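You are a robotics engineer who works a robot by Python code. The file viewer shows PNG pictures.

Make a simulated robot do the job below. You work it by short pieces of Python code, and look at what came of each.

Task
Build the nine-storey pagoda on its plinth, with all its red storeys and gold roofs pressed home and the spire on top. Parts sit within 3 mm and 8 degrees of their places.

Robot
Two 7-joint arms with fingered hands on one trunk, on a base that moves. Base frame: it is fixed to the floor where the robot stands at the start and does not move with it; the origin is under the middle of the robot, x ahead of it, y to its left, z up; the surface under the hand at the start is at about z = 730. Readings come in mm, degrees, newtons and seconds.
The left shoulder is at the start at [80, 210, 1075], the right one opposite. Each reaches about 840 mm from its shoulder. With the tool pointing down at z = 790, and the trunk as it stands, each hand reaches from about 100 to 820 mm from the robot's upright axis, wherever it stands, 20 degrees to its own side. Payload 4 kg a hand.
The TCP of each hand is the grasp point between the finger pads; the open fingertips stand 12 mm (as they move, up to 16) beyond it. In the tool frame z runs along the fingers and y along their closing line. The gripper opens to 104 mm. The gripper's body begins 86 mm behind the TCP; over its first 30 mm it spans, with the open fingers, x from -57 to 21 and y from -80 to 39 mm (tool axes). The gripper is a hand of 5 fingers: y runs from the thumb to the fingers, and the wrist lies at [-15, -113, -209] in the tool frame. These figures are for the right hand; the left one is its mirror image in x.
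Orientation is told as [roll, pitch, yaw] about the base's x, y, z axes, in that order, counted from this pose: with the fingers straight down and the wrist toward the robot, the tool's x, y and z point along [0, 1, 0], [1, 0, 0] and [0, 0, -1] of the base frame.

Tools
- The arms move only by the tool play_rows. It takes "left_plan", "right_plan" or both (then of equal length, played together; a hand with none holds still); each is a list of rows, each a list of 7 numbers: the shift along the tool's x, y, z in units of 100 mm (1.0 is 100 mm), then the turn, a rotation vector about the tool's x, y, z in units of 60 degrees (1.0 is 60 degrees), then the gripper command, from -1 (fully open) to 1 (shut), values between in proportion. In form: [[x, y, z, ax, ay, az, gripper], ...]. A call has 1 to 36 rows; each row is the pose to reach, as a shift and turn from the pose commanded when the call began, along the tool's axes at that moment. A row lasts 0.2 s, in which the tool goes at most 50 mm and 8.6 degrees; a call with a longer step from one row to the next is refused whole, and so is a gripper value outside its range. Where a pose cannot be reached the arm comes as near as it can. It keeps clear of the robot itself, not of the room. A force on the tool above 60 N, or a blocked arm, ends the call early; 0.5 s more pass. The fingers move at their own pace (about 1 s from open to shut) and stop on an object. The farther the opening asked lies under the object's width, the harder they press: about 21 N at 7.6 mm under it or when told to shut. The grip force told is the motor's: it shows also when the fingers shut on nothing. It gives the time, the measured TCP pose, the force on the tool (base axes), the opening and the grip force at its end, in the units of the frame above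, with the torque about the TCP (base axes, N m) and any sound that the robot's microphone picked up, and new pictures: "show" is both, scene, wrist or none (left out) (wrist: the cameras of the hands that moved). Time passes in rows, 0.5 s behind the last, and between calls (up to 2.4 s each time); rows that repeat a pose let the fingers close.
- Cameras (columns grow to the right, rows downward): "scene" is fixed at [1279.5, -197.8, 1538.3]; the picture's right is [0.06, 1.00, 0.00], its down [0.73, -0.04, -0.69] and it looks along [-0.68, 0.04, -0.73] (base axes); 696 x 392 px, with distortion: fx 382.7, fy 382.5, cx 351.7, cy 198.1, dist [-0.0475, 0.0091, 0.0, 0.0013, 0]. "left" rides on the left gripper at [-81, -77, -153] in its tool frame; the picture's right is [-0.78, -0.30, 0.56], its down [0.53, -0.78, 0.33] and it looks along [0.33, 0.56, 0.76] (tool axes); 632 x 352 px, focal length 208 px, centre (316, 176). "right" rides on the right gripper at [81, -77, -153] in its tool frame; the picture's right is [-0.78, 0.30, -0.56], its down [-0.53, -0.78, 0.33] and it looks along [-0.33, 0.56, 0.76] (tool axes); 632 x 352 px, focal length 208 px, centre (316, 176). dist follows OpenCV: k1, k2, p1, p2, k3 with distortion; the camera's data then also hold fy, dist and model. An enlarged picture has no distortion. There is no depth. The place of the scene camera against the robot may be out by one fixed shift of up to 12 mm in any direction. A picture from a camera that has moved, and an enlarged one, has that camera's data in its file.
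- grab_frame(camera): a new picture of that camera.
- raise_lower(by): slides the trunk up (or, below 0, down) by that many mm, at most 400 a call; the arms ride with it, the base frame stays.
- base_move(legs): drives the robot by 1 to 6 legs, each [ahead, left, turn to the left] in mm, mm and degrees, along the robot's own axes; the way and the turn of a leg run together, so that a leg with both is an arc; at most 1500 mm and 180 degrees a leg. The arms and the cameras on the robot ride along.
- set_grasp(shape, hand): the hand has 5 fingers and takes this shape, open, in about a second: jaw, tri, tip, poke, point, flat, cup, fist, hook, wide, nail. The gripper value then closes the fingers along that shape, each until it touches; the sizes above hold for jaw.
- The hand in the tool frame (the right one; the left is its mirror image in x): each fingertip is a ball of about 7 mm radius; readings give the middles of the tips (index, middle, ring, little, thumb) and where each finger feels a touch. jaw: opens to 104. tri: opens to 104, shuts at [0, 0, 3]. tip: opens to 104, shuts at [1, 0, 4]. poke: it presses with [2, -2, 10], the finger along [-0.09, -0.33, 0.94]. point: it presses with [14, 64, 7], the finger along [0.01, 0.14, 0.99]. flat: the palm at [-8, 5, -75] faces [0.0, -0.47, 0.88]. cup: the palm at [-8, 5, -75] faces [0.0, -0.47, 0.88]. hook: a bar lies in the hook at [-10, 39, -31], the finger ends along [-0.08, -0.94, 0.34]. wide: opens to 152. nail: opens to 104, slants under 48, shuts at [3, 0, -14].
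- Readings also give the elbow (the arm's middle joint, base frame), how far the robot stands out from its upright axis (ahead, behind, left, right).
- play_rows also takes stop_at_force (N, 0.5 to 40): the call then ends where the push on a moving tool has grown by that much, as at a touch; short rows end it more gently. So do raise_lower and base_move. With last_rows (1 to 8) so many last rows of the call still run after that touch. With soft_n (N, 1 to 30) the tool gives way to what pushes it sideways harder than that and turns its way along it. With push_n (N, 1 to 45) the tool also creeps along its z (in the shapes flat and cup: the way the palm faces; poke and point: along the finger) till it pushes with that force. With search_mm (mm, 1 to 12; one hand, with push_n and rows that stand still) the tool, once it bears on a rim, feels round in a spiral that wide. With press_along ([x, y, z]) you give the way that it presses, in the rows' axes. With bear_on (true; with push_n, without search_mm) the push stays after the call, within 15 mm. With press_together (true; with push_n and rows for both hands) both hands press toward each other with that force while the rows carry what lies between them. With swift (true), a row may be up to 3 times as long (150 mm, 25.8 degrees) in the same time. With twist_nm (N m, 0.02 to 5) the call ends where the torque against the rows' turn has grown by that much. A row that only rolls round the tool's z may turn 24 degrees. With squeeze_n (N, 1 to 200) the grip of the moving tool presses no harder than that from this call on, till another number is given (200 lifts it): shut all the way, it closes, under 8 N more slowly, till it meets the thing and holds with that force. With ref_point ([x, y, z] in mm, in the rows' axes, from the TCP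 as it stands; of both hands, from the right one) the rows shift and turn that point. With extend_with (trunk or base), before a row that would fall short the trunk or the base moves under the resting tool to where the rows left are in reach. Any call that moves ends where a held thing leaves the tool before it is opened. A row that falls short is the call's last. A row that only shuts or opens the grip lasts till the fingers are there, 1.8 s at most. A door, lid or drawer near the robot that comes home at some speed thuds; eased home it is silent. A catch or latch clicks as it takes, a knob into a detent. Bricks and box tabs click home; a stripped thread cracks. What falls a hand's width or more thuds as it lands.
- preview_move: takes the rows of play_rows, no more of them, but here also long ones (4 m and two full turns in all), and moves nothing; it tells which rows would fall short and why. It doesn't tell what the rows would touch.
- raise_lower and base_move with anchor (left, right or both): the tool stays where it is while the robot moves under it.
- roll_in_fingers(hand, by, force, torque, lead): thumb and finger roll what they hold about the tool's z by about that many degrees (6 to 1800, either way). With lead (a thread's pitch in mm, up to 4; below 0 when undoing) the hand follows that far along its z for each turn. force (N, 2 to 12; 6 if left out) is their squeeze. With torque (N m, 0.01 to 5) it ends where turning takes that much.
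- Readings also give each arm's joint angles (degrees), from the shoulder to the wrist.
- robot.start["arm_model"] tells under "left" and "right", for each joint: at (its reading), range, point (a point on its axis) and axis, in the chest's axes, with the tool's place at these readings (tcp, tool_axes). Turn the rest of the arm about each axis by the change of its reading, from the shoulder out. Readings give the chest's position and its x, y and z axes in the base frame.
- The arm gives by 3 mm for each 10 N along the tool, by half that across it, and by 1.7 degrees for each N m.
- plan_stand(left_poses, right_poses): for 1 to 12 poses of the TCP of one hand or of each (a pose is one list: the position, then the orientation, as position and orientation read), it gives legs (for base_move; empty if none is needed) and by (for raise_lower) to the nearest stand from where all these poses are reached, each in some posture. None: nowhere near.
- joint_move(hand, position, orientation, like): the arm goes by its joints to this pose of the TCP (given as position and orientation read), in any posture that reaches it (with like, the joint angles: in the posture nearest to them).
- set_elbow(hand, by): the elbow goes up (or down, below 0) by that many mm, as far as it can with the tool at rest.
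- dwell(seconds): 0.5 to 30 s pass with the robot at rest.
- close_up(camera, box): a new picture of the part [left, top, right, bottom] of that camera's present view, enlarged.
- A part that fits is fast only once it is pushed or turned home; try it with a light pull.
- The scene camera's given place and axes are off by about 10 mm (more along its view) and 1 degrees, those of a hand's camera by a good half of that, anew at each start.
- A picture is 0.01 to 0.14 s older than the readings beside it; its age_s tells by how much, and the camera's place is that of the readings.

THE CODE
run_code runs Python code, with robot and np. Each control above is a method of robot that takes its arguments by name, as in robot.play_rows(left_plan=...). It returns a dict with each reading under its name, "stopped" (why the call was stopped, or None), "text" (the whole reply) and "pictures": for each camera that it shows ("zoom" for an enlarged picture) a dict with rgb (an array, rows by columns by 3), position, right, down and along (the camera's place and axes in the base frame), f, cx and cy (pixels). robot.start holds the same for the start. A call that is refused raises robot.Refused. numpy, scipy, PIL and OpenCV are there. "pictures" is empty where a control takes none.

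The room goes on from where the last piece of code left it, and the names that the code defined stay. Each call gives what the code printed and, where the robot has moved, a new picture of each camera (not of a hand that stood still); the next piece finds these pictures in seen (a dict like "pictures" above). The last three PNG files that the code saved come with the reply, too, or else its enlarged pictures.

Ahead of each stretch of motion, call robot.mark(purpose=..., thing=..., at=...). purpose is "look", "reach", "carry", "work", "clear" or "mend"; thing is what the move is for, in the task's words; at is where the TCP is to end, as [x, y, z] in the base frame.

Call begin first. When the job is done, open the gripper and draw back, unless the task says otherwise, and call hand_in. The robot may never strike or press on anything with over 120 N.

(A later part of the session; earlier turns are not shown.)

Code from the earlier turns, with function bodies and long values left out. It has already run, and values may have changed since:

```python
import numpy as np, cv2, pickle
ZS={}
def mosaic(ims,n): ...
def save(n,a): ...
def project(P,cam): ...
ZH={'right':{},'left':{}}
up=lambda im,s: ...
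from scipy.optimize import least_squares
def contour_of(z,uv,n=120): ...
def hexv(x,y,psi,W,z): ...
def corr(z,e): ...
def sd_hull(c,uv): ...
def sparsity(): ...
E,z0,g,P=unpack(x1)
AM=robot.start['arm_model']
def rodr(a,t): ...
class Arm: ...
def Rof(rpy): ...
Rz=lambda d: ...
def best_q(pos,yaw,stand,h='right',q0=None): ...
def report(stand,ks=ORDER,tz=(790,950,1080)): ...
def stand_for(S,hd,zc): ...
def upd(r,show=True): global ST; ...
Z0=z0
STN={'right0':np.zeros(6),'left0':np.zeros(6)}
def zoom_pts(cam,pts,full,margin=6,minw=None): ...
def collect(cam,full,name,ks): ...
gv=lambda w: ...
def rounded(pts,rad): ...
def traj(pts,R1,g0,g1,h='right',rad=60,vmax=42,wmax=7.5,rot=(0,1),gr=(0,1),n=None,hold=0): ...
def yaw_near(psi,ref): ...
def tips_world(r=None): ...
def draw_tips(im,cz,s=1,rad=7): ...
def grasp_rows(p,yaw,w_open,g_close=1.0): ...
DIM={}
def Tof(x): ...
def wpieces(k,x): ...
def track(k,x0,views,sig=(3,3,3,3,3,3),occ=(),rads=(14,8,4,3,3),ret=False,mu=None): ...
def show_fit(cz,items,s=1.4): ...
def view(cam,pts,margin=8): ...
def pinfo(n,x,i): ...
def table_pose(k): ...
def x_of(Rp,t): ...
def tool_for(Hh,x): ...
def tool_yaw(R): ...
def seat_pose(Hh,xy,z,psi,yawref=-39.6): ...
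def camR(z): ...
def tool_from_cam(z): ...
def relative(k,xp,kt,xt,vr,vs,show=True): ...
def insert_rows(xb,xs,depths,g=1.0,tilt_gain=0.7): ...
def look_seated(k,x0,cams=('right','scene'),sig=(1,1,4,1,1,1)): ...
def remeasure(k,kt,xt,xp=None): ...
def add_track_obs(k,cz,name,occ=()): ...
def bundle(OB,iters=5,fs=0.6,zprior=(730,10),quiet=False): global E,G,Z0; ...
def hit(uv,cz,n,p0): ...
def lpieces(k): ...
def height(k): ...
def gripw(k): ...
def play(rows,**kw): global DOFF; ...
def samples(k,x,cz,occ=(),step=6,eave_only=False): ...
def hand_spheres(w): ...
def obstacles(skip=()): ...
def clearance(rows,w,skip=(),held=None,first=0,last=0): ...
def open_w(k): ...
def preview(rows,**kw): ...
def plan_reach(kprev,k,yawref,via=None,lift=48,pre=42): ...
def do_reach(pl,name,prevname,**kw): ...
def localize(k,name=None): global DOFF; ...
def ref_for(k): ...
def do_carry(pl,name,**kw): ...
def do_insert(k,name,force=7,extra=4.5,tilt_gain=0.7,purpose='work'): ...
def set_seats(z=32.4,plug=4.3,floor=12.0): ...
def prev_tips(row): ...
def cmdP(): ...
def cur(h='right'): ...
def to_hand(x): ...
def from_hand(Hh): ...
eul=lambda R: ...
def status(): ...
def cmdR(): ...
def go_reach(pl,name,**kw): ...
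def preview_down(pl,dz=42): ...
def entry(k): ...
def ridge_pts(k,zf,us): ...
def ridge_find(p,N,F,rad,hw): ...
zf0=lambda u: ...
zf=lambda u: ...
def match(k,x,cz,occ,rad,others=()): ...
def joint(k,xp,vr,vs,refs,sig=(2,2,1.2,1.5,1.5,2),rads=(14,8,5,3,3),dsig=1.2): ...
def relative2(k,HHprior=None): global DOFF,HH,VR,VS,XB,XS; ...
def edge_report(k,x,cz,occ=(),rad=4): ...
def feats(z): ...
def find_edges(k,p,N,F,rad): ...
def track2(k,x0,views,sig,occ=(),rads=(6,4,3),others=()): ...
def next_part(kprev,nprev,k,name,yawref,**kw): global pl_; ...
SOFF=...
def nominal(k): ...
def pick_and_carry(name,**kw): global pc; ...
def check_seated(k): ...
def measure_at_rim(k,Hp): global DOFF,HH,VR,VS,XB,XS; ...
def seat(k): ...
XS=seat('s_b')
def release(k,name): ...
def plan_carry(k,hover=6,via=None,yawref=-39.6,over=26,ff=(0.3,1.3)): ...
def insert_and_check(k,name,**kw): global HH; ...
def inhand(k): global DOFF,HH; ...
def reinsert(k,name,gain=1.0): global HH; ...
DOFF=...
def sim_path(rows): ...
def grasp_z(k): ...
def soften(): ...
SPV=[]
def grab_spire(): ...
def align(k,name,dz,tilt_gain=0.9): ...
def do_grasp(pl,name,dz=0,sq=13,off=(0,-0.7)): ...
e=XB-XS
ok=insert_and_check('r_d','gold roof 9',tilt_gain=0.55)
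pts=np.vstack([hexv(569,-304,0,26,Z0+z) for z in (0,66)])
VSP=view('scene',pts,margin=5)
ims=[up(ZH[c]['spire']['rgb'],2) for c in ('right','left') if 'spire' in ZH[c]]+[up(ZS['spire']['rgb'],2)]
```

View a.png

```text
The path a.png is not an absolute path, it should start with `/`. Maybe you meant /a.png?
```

View /workdir/runs/start0/a.png

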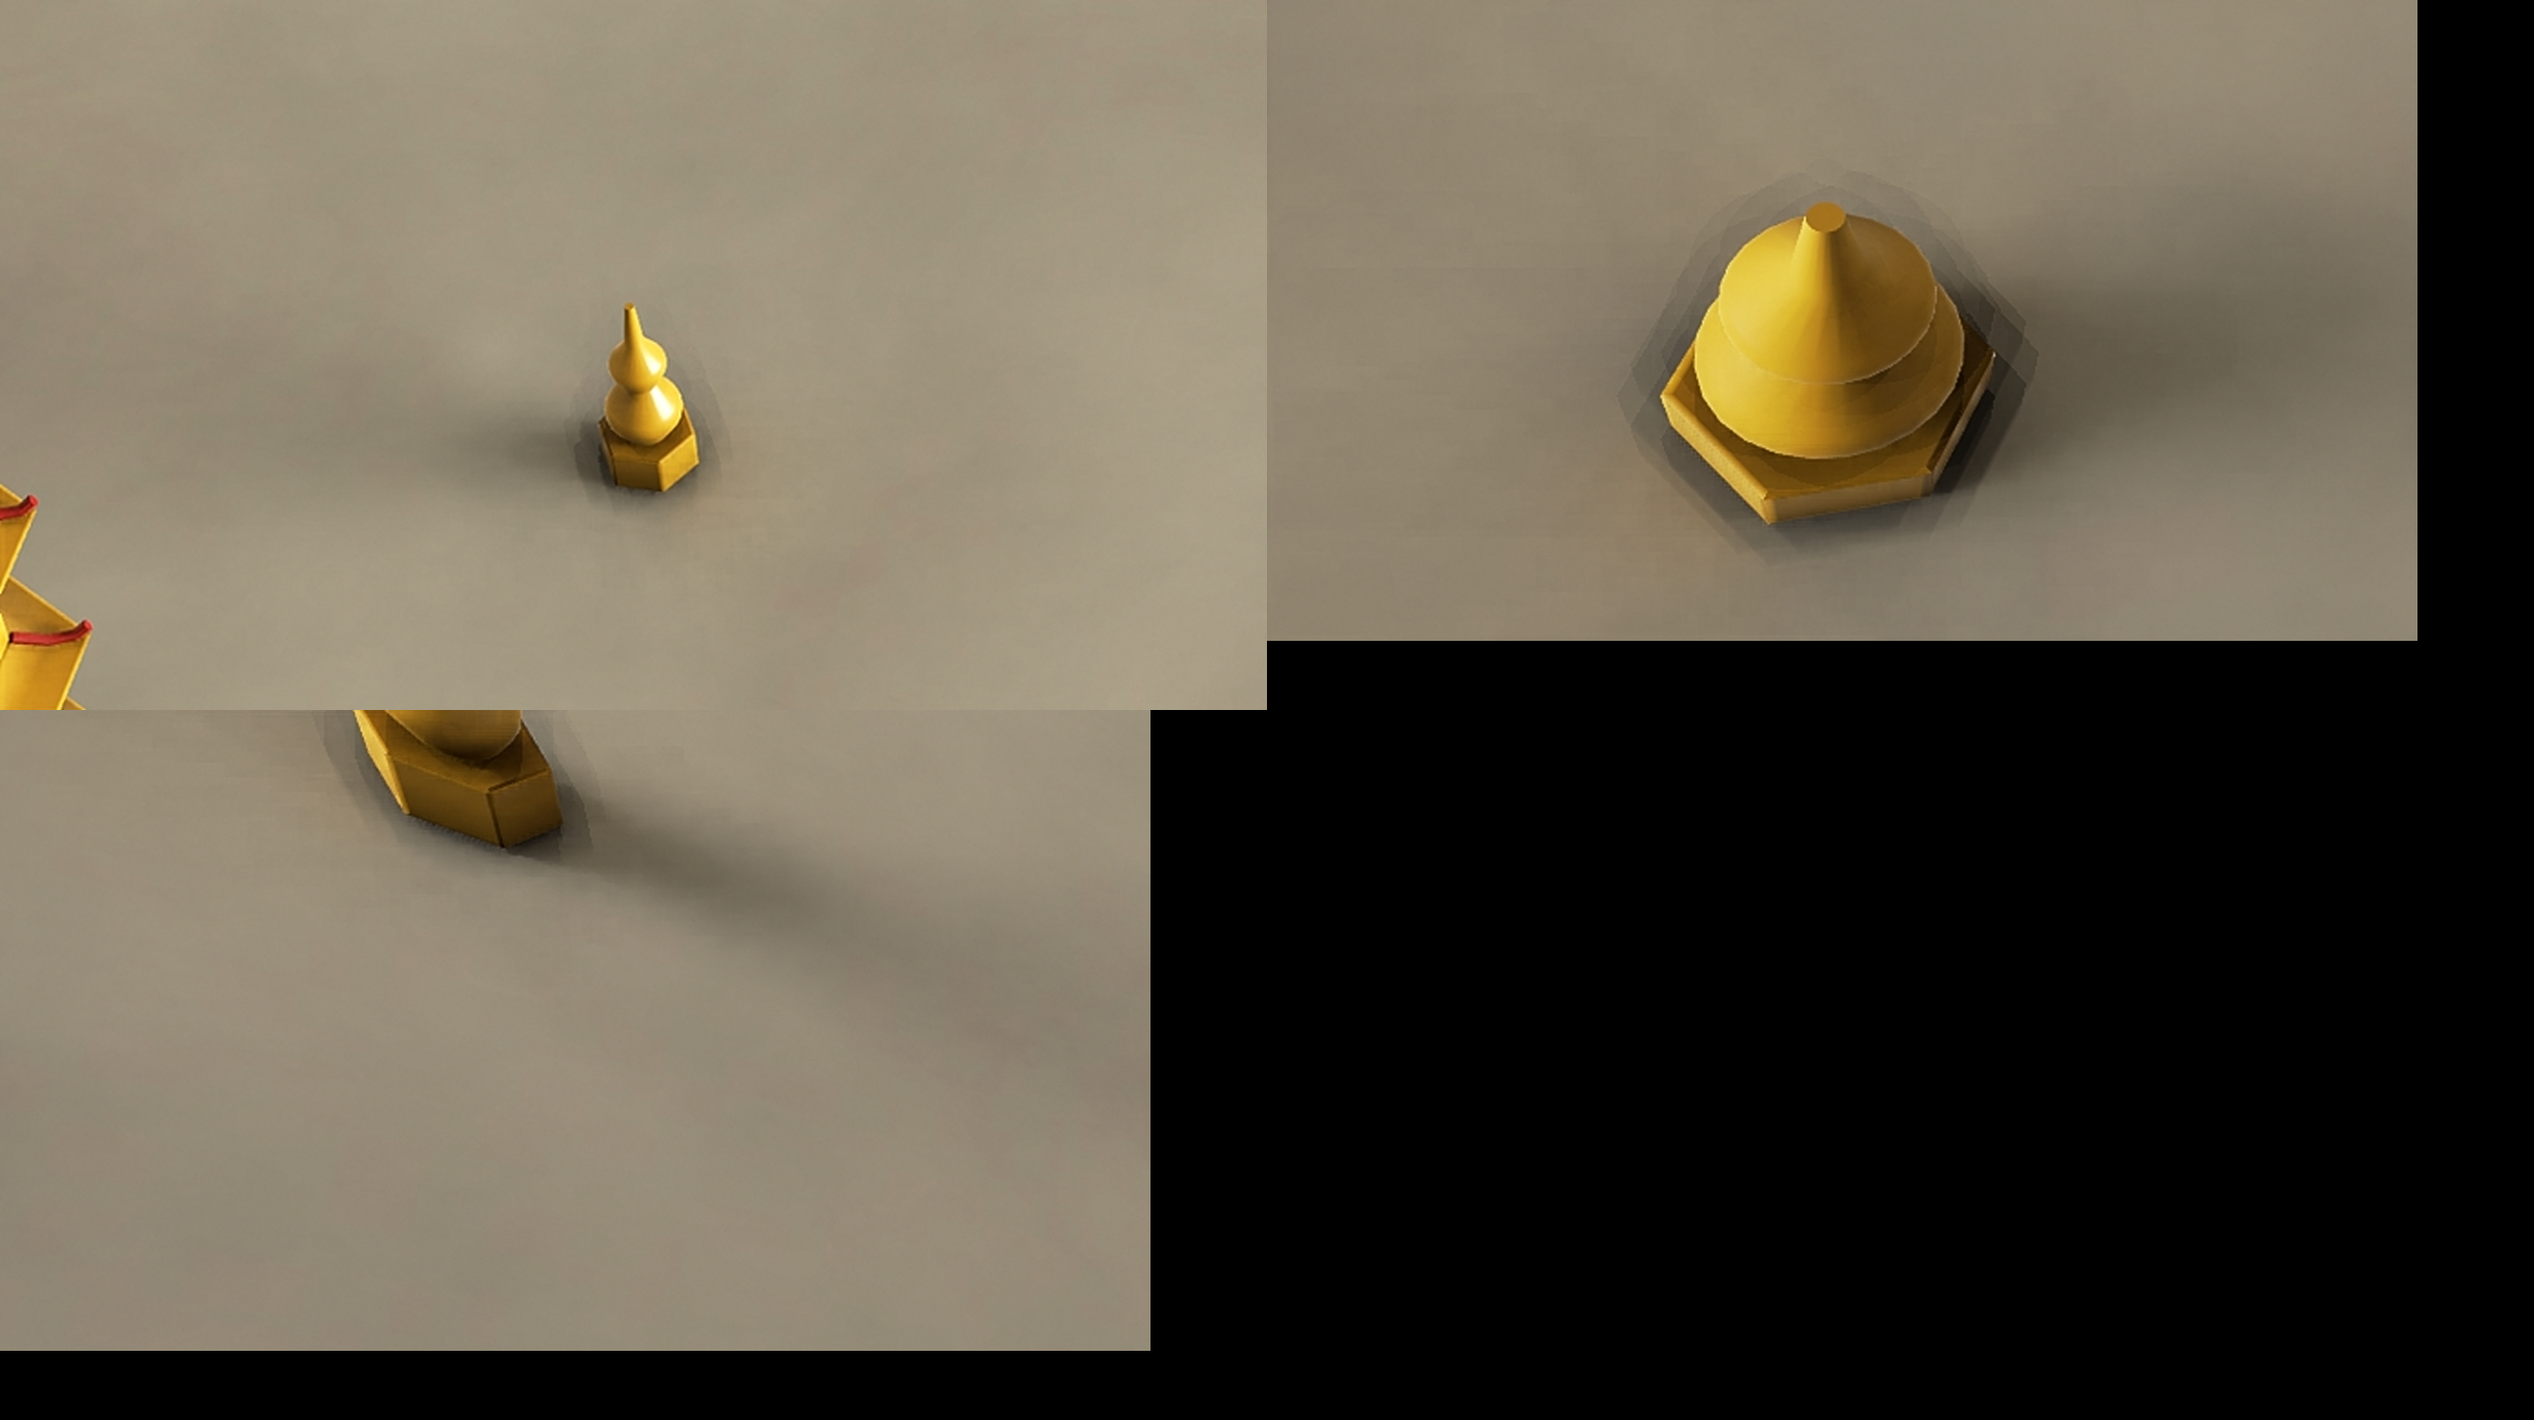

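View /workdir/runs/start0/b.png

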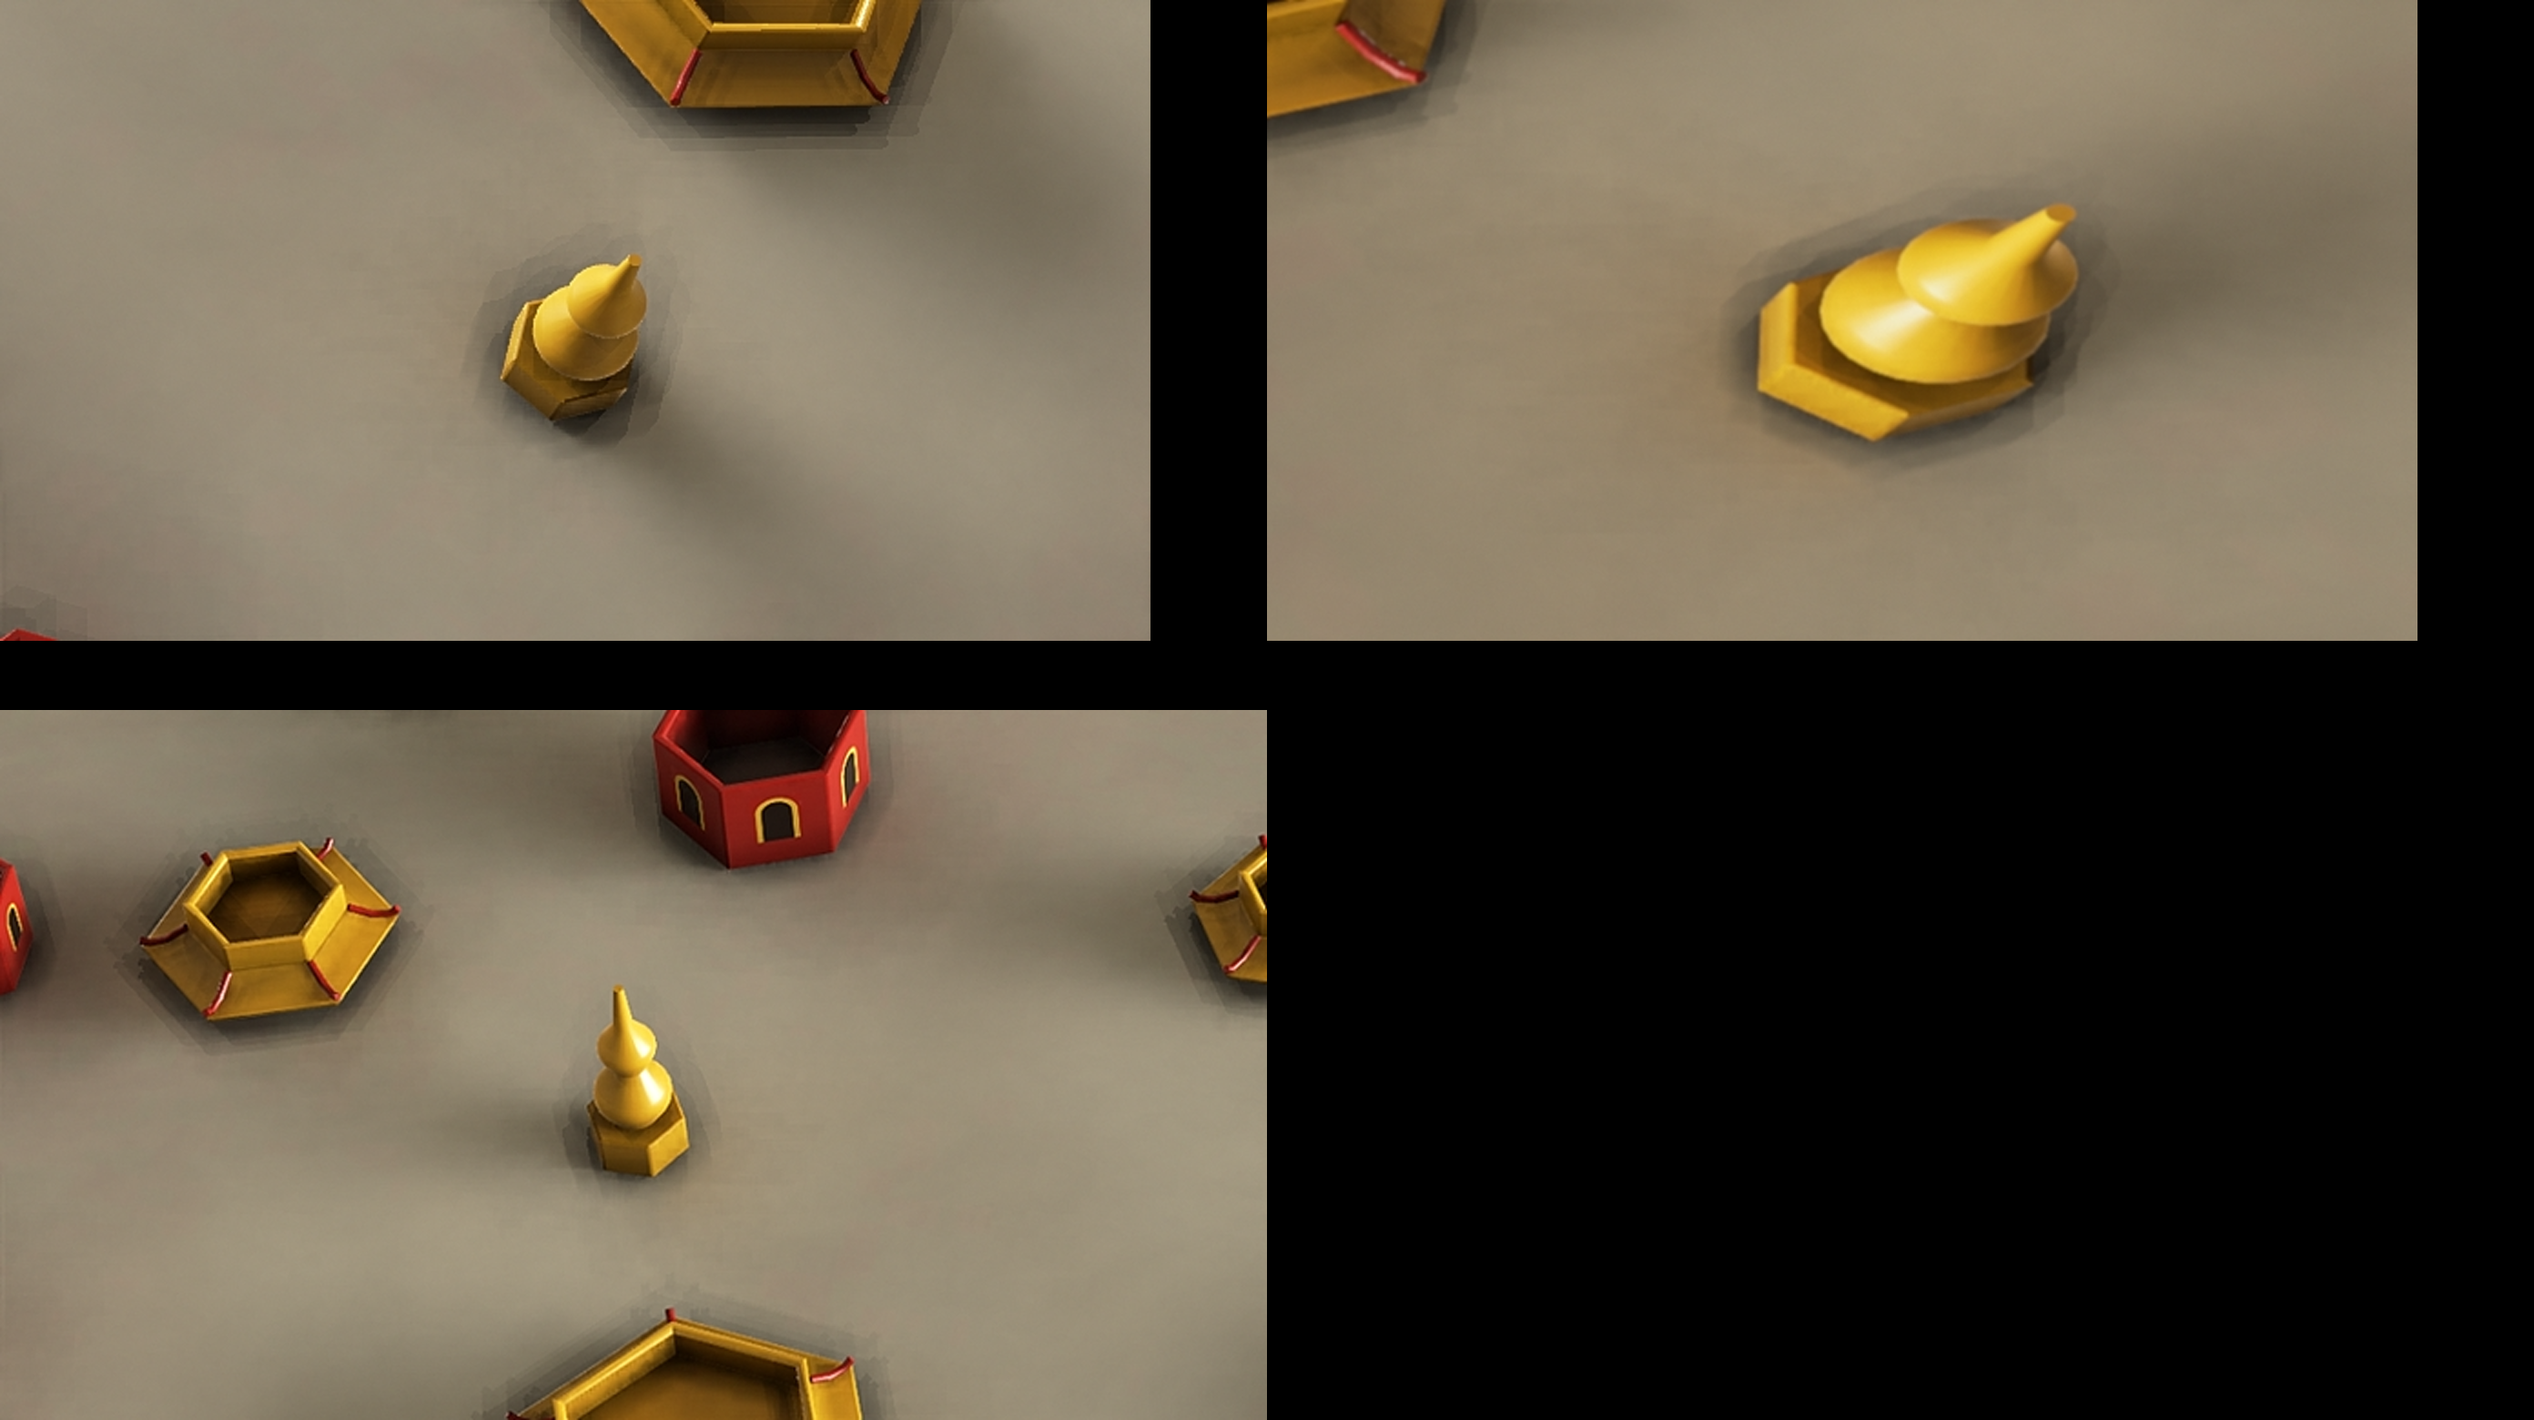

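```python
def circ(r,z,n=24):
    a=np.arange(n)*2*np.pi/n; return np.c_[r*np.cos(a),r*np.sin(a),np.full(n,z)]
def spire_pieces(s):
    W,H,r0,R1,z1,r2,z2,R3,z3,r4,z4,r5,z5=s
    return [np.vstack([hexv(0,0,0,W,0),hexv(0,0,0,W,H)]),np.vstack([circ(r0,H),circ(R1,z1),circ(r2,z2)]),np.vstack([circ(r2,z2),circ(R3,z3),circ(r4,z4)]),np.vstack([circ(r4,z4),circ(r5,z5)])]
SV=[VSP,corr(ZS['spire'],E['scene']),SPV[0],SPV[1],corr(ZH['right']['spire'],E['right']),corr(ZH['left']['spire'],E['left'])]
SC=[contour_of(v,project([[569,-304,Z0+20]],v)[0],n=160) for v in SV]
def sp_res(y,parts=False):
    s=y[3:16]; x=[y[0],y[1],Z0,0,0,y[2]]; R,t=Tof(x); Wp=[q@R.T+t for q in spire_pieces(s)]; out=[]
    for j,(v,c) in enumerate(zip(SV,SC)):
        v2=dict(v); sh=y[16+2*j:18+2*j]; v2['position']=v['position']+sh[0]*v['right']+sh[1]*v['down']
        out.append(np.min([sd_hull(c,project(q,v2)) for q in Wp],0))
    if parts: return out
    sg=np.repeat([.1,.1,.7,.7,1.,1.5],2)
    return np.concatenate(out+[y[16:]/sg*2,(y[3:16]-s0)/4])
s0=np.array([22,12,6,10.5,22,4,32,7.5,41,2.7,49,1.2,64.])
best=None
for yw0 in (-20,-5,10,25):
    y0=np.r_[569,-304,yw0,s0,np.zeros(12)]
    f=least_squares(sp_res,y0,loss='soft_l1',f_scale=1.0,max_nfev=40)
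    print(yw0,round(f.cost,1),f.x[:16].round(2))
    if best is None or f.cost<best.cost: best=f
YS=best.x; print(YS[16:].round(2),[float(np.median(abs(r)).round(2)) for r in sp_res(YS,True)])
ims=[]
for j,v in enumerate(SV):
    v2=dict(v); sh=YS[16+2*j:18+2*j]; v2['position']=v['position']+sh[0]*v['right']+sh[1]*v['down']
    R,t=Tof([YS[0],YS[1],Z0,0,0,YS[2]]); im=up(v['rgb'],3).copy(); al=[]
    for q in spire_pieces(YS[3:16]):
        uv=project(q@R.T+t,v2)*3-.5; al.append(uv); cv2.polylines(im,[(cv2.convexHull(uv.astype(np.float32))*16).astype(np.int32)],True,(0,255,255),1,cv2.LINE_AA,4)
    c=np.vstack(al).mean(0).astype(int); ims.append(im[max(0,c[1]-330):c[1]+330,max(0,c[0]-330):c[0]+330])
save('d.png',mosaic(ims,3))
```

```text
-20 95.2 [ 571.92 -305.18  -11.38   21.99   10.94    6.      9.85   19.97    4.92   32.36    7.34   36.58    2.4    45.09    0.08   63.87]
-5 95.3 [ 571.92 -305.18  -11.38   21.99   10.94    6.      9.85   20.01    4.78   32.32    7.35   36.53    2.4    45.12    0.08   63.87]
10 95.2 [ 571.92 -305.18  -11.38   21.99   10.94    6.      9.85   19.97    4.92   32.36    7.34   36.58    2.4    45.09    0.08   63.87]
25 91.2 [ 571.9  -305.19   48.63   21.98   10.99    9.76    9.8    20.32    5.94   28.46    7.31   36.74    2.42   44.93    0.08   63.87]
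[-0.   -0.01  0.    0.01 -0.    0.1   0.16 -0.35  0.25 -0.43  0.46  0.47] [0.23, 0.24, 0.16, 0.15, 0.18, 0.29]
at 286 s; pictures: d.png
```

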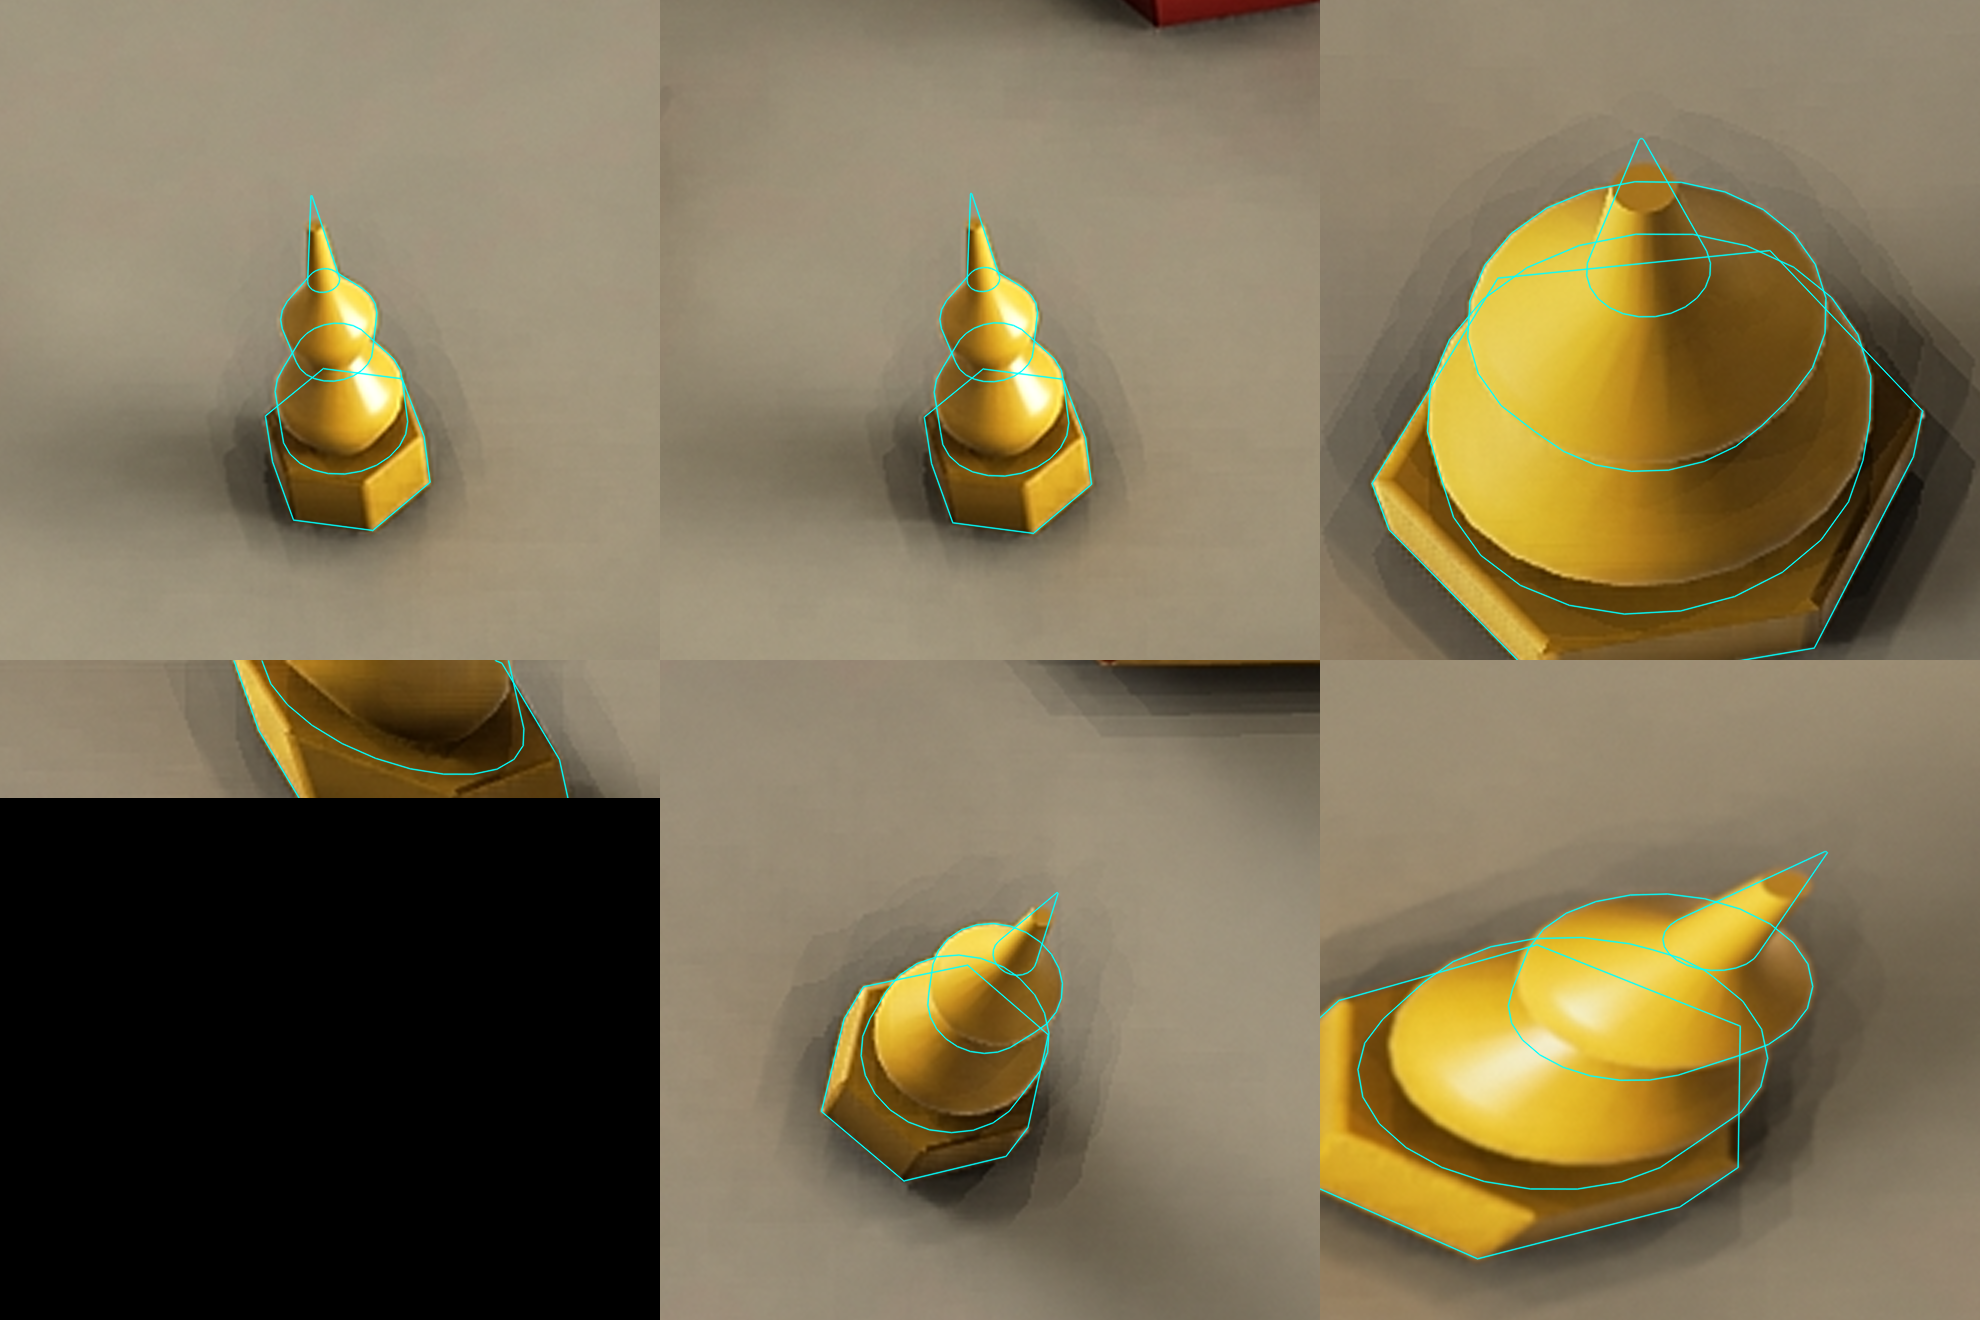

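View /workdir/runs/start0/d.png

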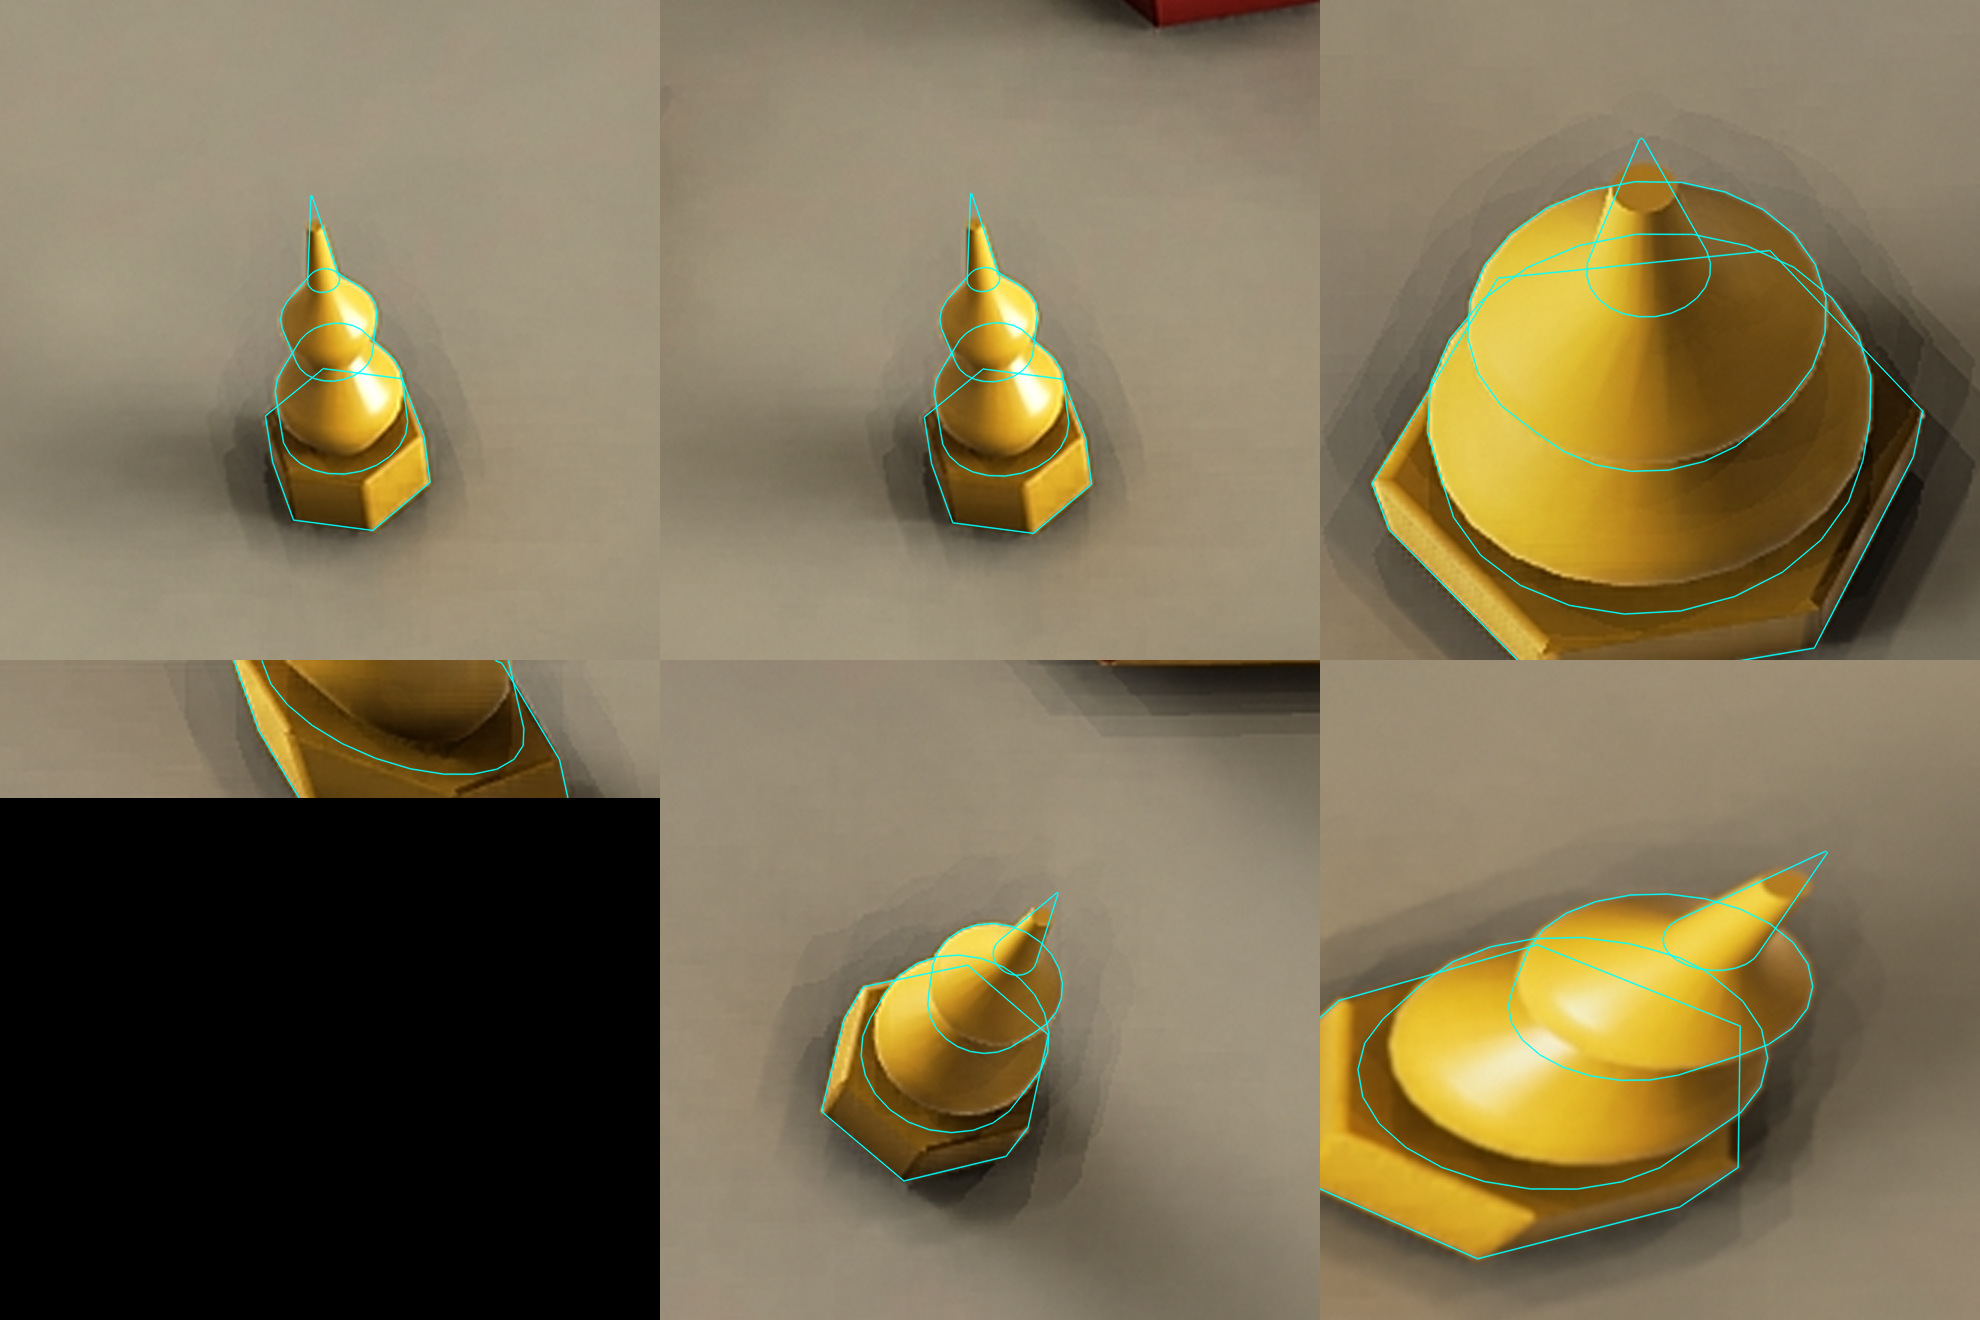

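```python
s0=np.array([22,11,5.5,9.85,20,3.5,29,7.35,36.7,2.5,45,1.25,56.])
SG=np.array([1,1,.05,1,2,.05,.05,1,2,1,2,.3,.6])
def sp_res(y,parts=False):
    s=y[3:16]; x=[y[0],y[1],Z0,0,0,y[2]]; R,t=Tof(x); Wp=[q@R.T+t for q in spire_pieces(s)]; out=[]
    for j,(v,c) in enumerate(zip(SV,SC)):
        v2=dict(v); sh=y[16+2*j:18+2*j]; v2['position']=v['position']+sh[0]*v['right']+sh[1]*v['down']
        out.append(np.min([sd_hull(c,project(q,v2)) for q in Wp],0))
    if parts: return out
    return np.concatenate(out+[y[16:]/np.repeat([.1,.1,.7,.7,1.,1.5],2)*2,(y[3:16]-s0)/SG])
f=least_squares(sp_res,np.r_[571.9,-305.2,-11.4,s0,YS[16:]],loss='soft_l1',f_scale=1.0,max_nfev=60); YS=f.x; print(round(f.cost,1),YS.round(2))
SPS=YS[3:16].copy(); P['spire']=np.r_[YS[:3],22,11]; DIM['spire']=dict(W=22,H=11)
_lp_old=lpieces; _samples_old=samples
def lpieces(k): return spire_pieces(SPS) if k=='spire' else _lp_old(k)
def sp_inside(Q):
    W,H,r0,R1,z1,r2,z2,R3,z3,r4,z4,r5,z5=SPS
    z=Q[...,2]; r=np.hypot(Q[...,0],Q[...,1]); a=np.radians([0,60,120])
    hx=np.max(abs(Q[...,:2]@np.stack([np.cos(a),np.sin(a)])),-1)
    return ((z>0.15)&(z<H-.15)&(hx<W/2-.2))|((z>=H)&(z<z5)&(r<np.interp(z,[H,z1,z2,z3,z4,z5],[r0,R1,r2,R3,r4,r5])-.25))
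SP_MINZ=0
def sp_samples(x,cz,occ=(),step=5):
    R,t=Tof(x); c=R.T@(cz['position']-t); W,H,r0,R1,z1,r2,z2,R3,z3,r4,z4,r5,z5=SPS
    L=[lpieces('spire')[0],np.vstack([circ(r0,H,48),circ(R1,z1,48),circ(r2,z2,48)]),np.vstack([circ(r2,z2,48),circ(R3,z3,48),circ(r4,z4,48)]),np.vstack([circ(r4,z4,24),circ(r5,z5,24)])]
    X=[];N=[]
    for j,q in enumerate(L):
        uv=project(q@R.T+t,cz); h=cv2.convexHull(uv.astype(np.float32),returnPoints=False)[:,0]; acc=0
        for a,b in zip(h,np.roll(h,-1)):
            l=np.linalg.norm(uv[a]-uv[b]); L3=np.linalg.norm(q[a]-q[b])
            if l<1e-3: continue
            if j and abs(q[a,2]-q[b,2])<1e-6:
                if not (abs(q[a,2]-z1)<1e-6 or abs(q[a,2]-z3)<1e-6 or abs(q[a,2]-z5)<1e-6): continue
                acc+=l
                if acc<step: continue
                acc=0; u=np.array([[.5]])
            else:
                if l<8 or (j in(1,2) and min(q[a,2],q[b,2])<(z1 if j==1 else z3)-.1): continue
                m=1.3/L3; u=np.linspace(m,1-m,max(2,int(l/step)))[:,None]
            Xs=q[a]*(1-u)+q[b]*u; e=(uv[b]-uv[a])/l; n=np.array([e[1],-e[0]]); n*=np.sign(n@(uv[a]-uv.mean(0)))
            X+=list(Xs); N+=[n]*len(Xs)
    X=np.array(X); N=np.array(N); d=c-X; d/=np.linalg.norm(d,axis=1)[:,None]
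    ok=~sp_inside(X[:,None]+np.arange(1,60,.7)[None,:,None]*d[:,None]).any(1); ok&=X[:,2]>=SP_MINZ-1e-6
    p=project(X@R.T+t,cz); Hh,Ww=cz['rgb'].shape[:2]; ok&=(p[:,0]>10)&(p[:,0]<Ww-10)&(p[:,1]>10)&(p[:,1]<Hh-10)
    for o in occ: ok&=sd_hull(p,project(o,cz))>5
    return X[ok],N[ok]
def samples(k,x,cz,occ=(),step=6,eave_only=False):
    return sp_samples(x,cz,occ) if k=='spire' else _samples_old(k,x,cz,occ,step,eave_only)
ims=[]
for v in (VSP,SPV[0],SV[4]):
    x0=table_pose('spire'); x,i=track2('spire',x0,[v],(2,2,1,2,2,2),rads=(6,4,3)); pinfo('t',x-x0,i); ims.append(show_fit(v,[('spire',x,i)]))
save('d.png',mosaic(ims,2))
print(AM['right'] if 'right' in AM else AM)
```

```text
80.0 [ 571.89 -305.18  -11.38   21.99   10.95    5.5     9.75   20.58    3.5    29.      7.38   36.41    1.91   45.77    1.22   57.11   -0.     -0.01    0.      0.01   -0.
    0.11    0.15   -0.34    0.25   -0.43    0.46    0.49]
t [ 0.37 -0.02 -0.07 -0.15 -0.2  -0.31] n [48] inl 0.83 med 0.43 sd [0.89 0.26 0.92 0.47 0.93 1.56]
t [-0.06 -0.05  0.74 -0.21 -0.24 -0.18] n [126] inl 0.74 med 0.29 sd [0.13 0.04 0.54 0.13 0.16 0.62]
t [-0.72 -0.1   0.06  0.06 -0.17 -0.17] n [72] inl 0.72 med 0.45 sd [0.44 0.15 0.95 0.32 0.47 1.29]
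{'at': [62.8, 76.06, -28.56, 98.5, 63.68, -115.41, 10.08], 'range': [[-107.0, 107.0], [-66.0, 124.0], [-147.0, 147.0], [2.0, 147.0], [-164.0, 164.0], [-115.0, 115.0], [-172.0, 172.0]], 'point': [[76.8, -208.2, 70.6], [77.0, -208.3, 0.6], [117.0, -286.0, -20.8], [199.9, -468.0, -87.9], [232.6, -435.8, -1.3], [324.0, -403.3, 178.2], [366.4, -403.4, 122.5]], 'axis': [[0.0028, -0.0016, -1.0], [-0.8894, -0.4571, -0.0018], [0.4443, -0.8636, -0.2383], [-0.7299, -0.5031, 0.4627], [0.4481, 0.159, 0.8797], [0.1391, -0.9845, 0.1071], [0.6054, -0.001, -0.7959]], 'slides': [False, False, False, False, False, False, False], 'tcp': [438.4, -388.6, -30.5], 'tool_axes': [[0.0001, 1.0, -0.0012], [1.0, -0.0001, 0.0045], [0.0045, -0.0012, -1.0]]}
at 286 s; pictures: d.png
```

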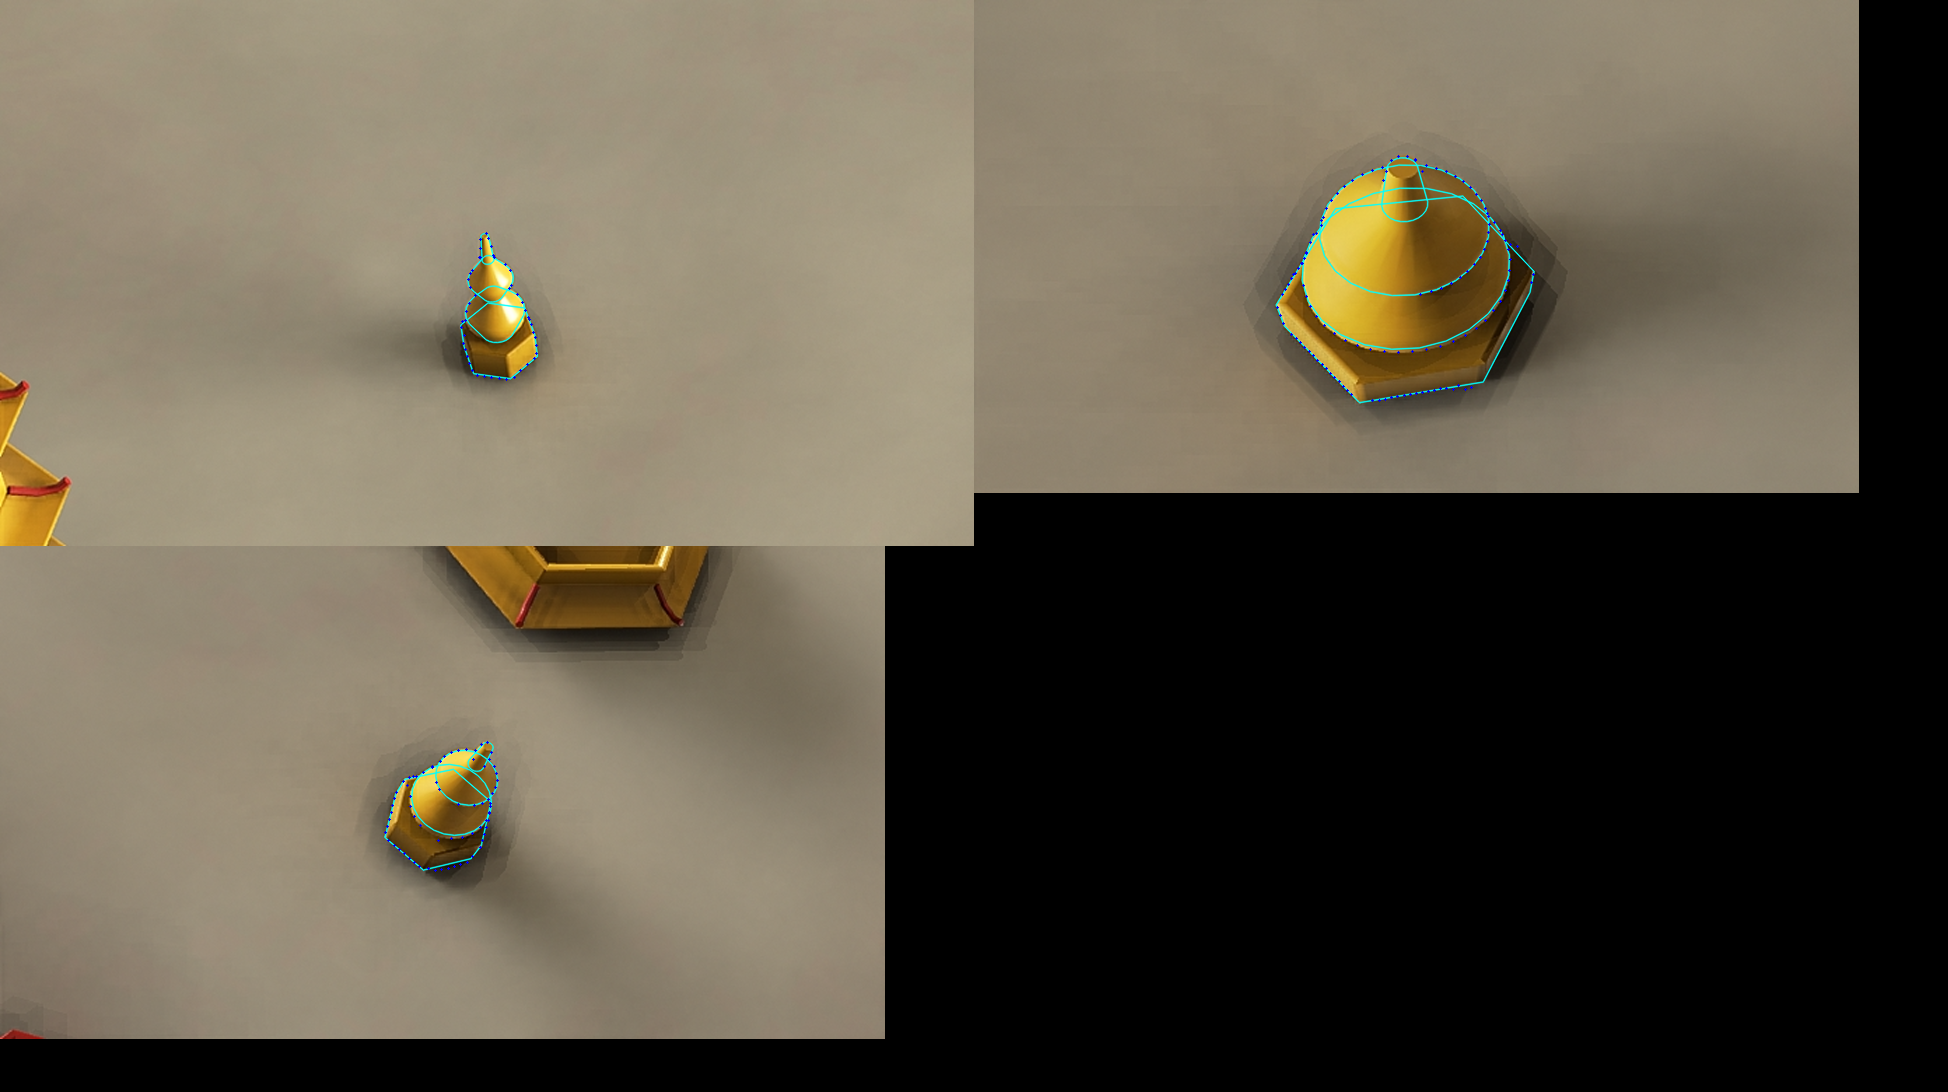

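```python
SPS[3]=9.85; SPS[4]=20.2
def grasp_z(k): return 21.0 if k=='spire' else (22.9 if k[:2]=='r_' else min(25.0,DIM[k]['H']-2.2))
def height(k): return DIM[k]['H'] if k[:2]=='s_' else (20 if k[:2]=='r_' else 57.5)
def localize(k,name=None):
    global DOFF,VL
    x0=table_pose(k); VL=v=view('right',np.vstack(wpieces(k,x0)),margin=10)
    x,i=track2(k,x0,[v],(3,3,1.5,.1,.1,2),rads=(20,10,4,3,3)); pinfo('on table '+k,x-x0,i)
    if i['inl']>0.6: DOFF=x[:3]-x0[:3]
    return show_fit(v,[(k,x,i)])
ok=next_part('r_d','gold roof 9','spire','spire',-11,lift=44,pre=62)
print(ok, SOFF['r_d'])
```

```text
> 1 rows; stop:  | t 287.4 pos [834.7, -398.4, 1095.0] [1.9, -1.9, -43.6] F [-0.5, -0.6, 0.9] w 44.0 gf 0.1 q [15.8, 73.2, 10.1, 55.3, -27.4, -91.2, 22.4] 
  {'left_mean force': [-0.19, -0.05, -0.16], 'right_mean force': [-0.03, 0.28, 1.18]}
spire yaw -11.4 rows 15 clear [('spire', (19, 15.0, 0)), ('r_d', (31, 2.5, 0)), ('s_h', (47, 2.5, 0))] every row is in reach
> 15 rows; stop:  | t 291.4 pos [570.7, -303.2, 811.5] [-0.1, -0.1, -11.1] F [-0.1, 0.7, -0.1] w 42.2 gf 0.0 q [8.0, -5.9, 15.2, 113.3, 2.6, -70.5, -1.6] 
  {}
on table spire [ 0.83  0.11 -0.32 -0.   -0.01 -0.24] n [127] inl 0.73 med 0.3 sd [0.13 0.22 0.52 0.09 0.08 0.68]
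seated r_d [-0.43 -0.16  2.38 -0.02  0.03  1.31] n [90] inl 0.74 med 0.12 sd [0.15 0.09 0.16 0.21 0.25 0.27]
at [ 572.5 -302.4  811.6] aim [ 571.9 -305.2  813.4]
elbow [182.6, -234.2, 911.5]
True [-0.43228479 -0.15716074  2.38431176 -0.02237325  0.0323039   1.31310517]
at 291 s; pictures: scene, right, b.png
```

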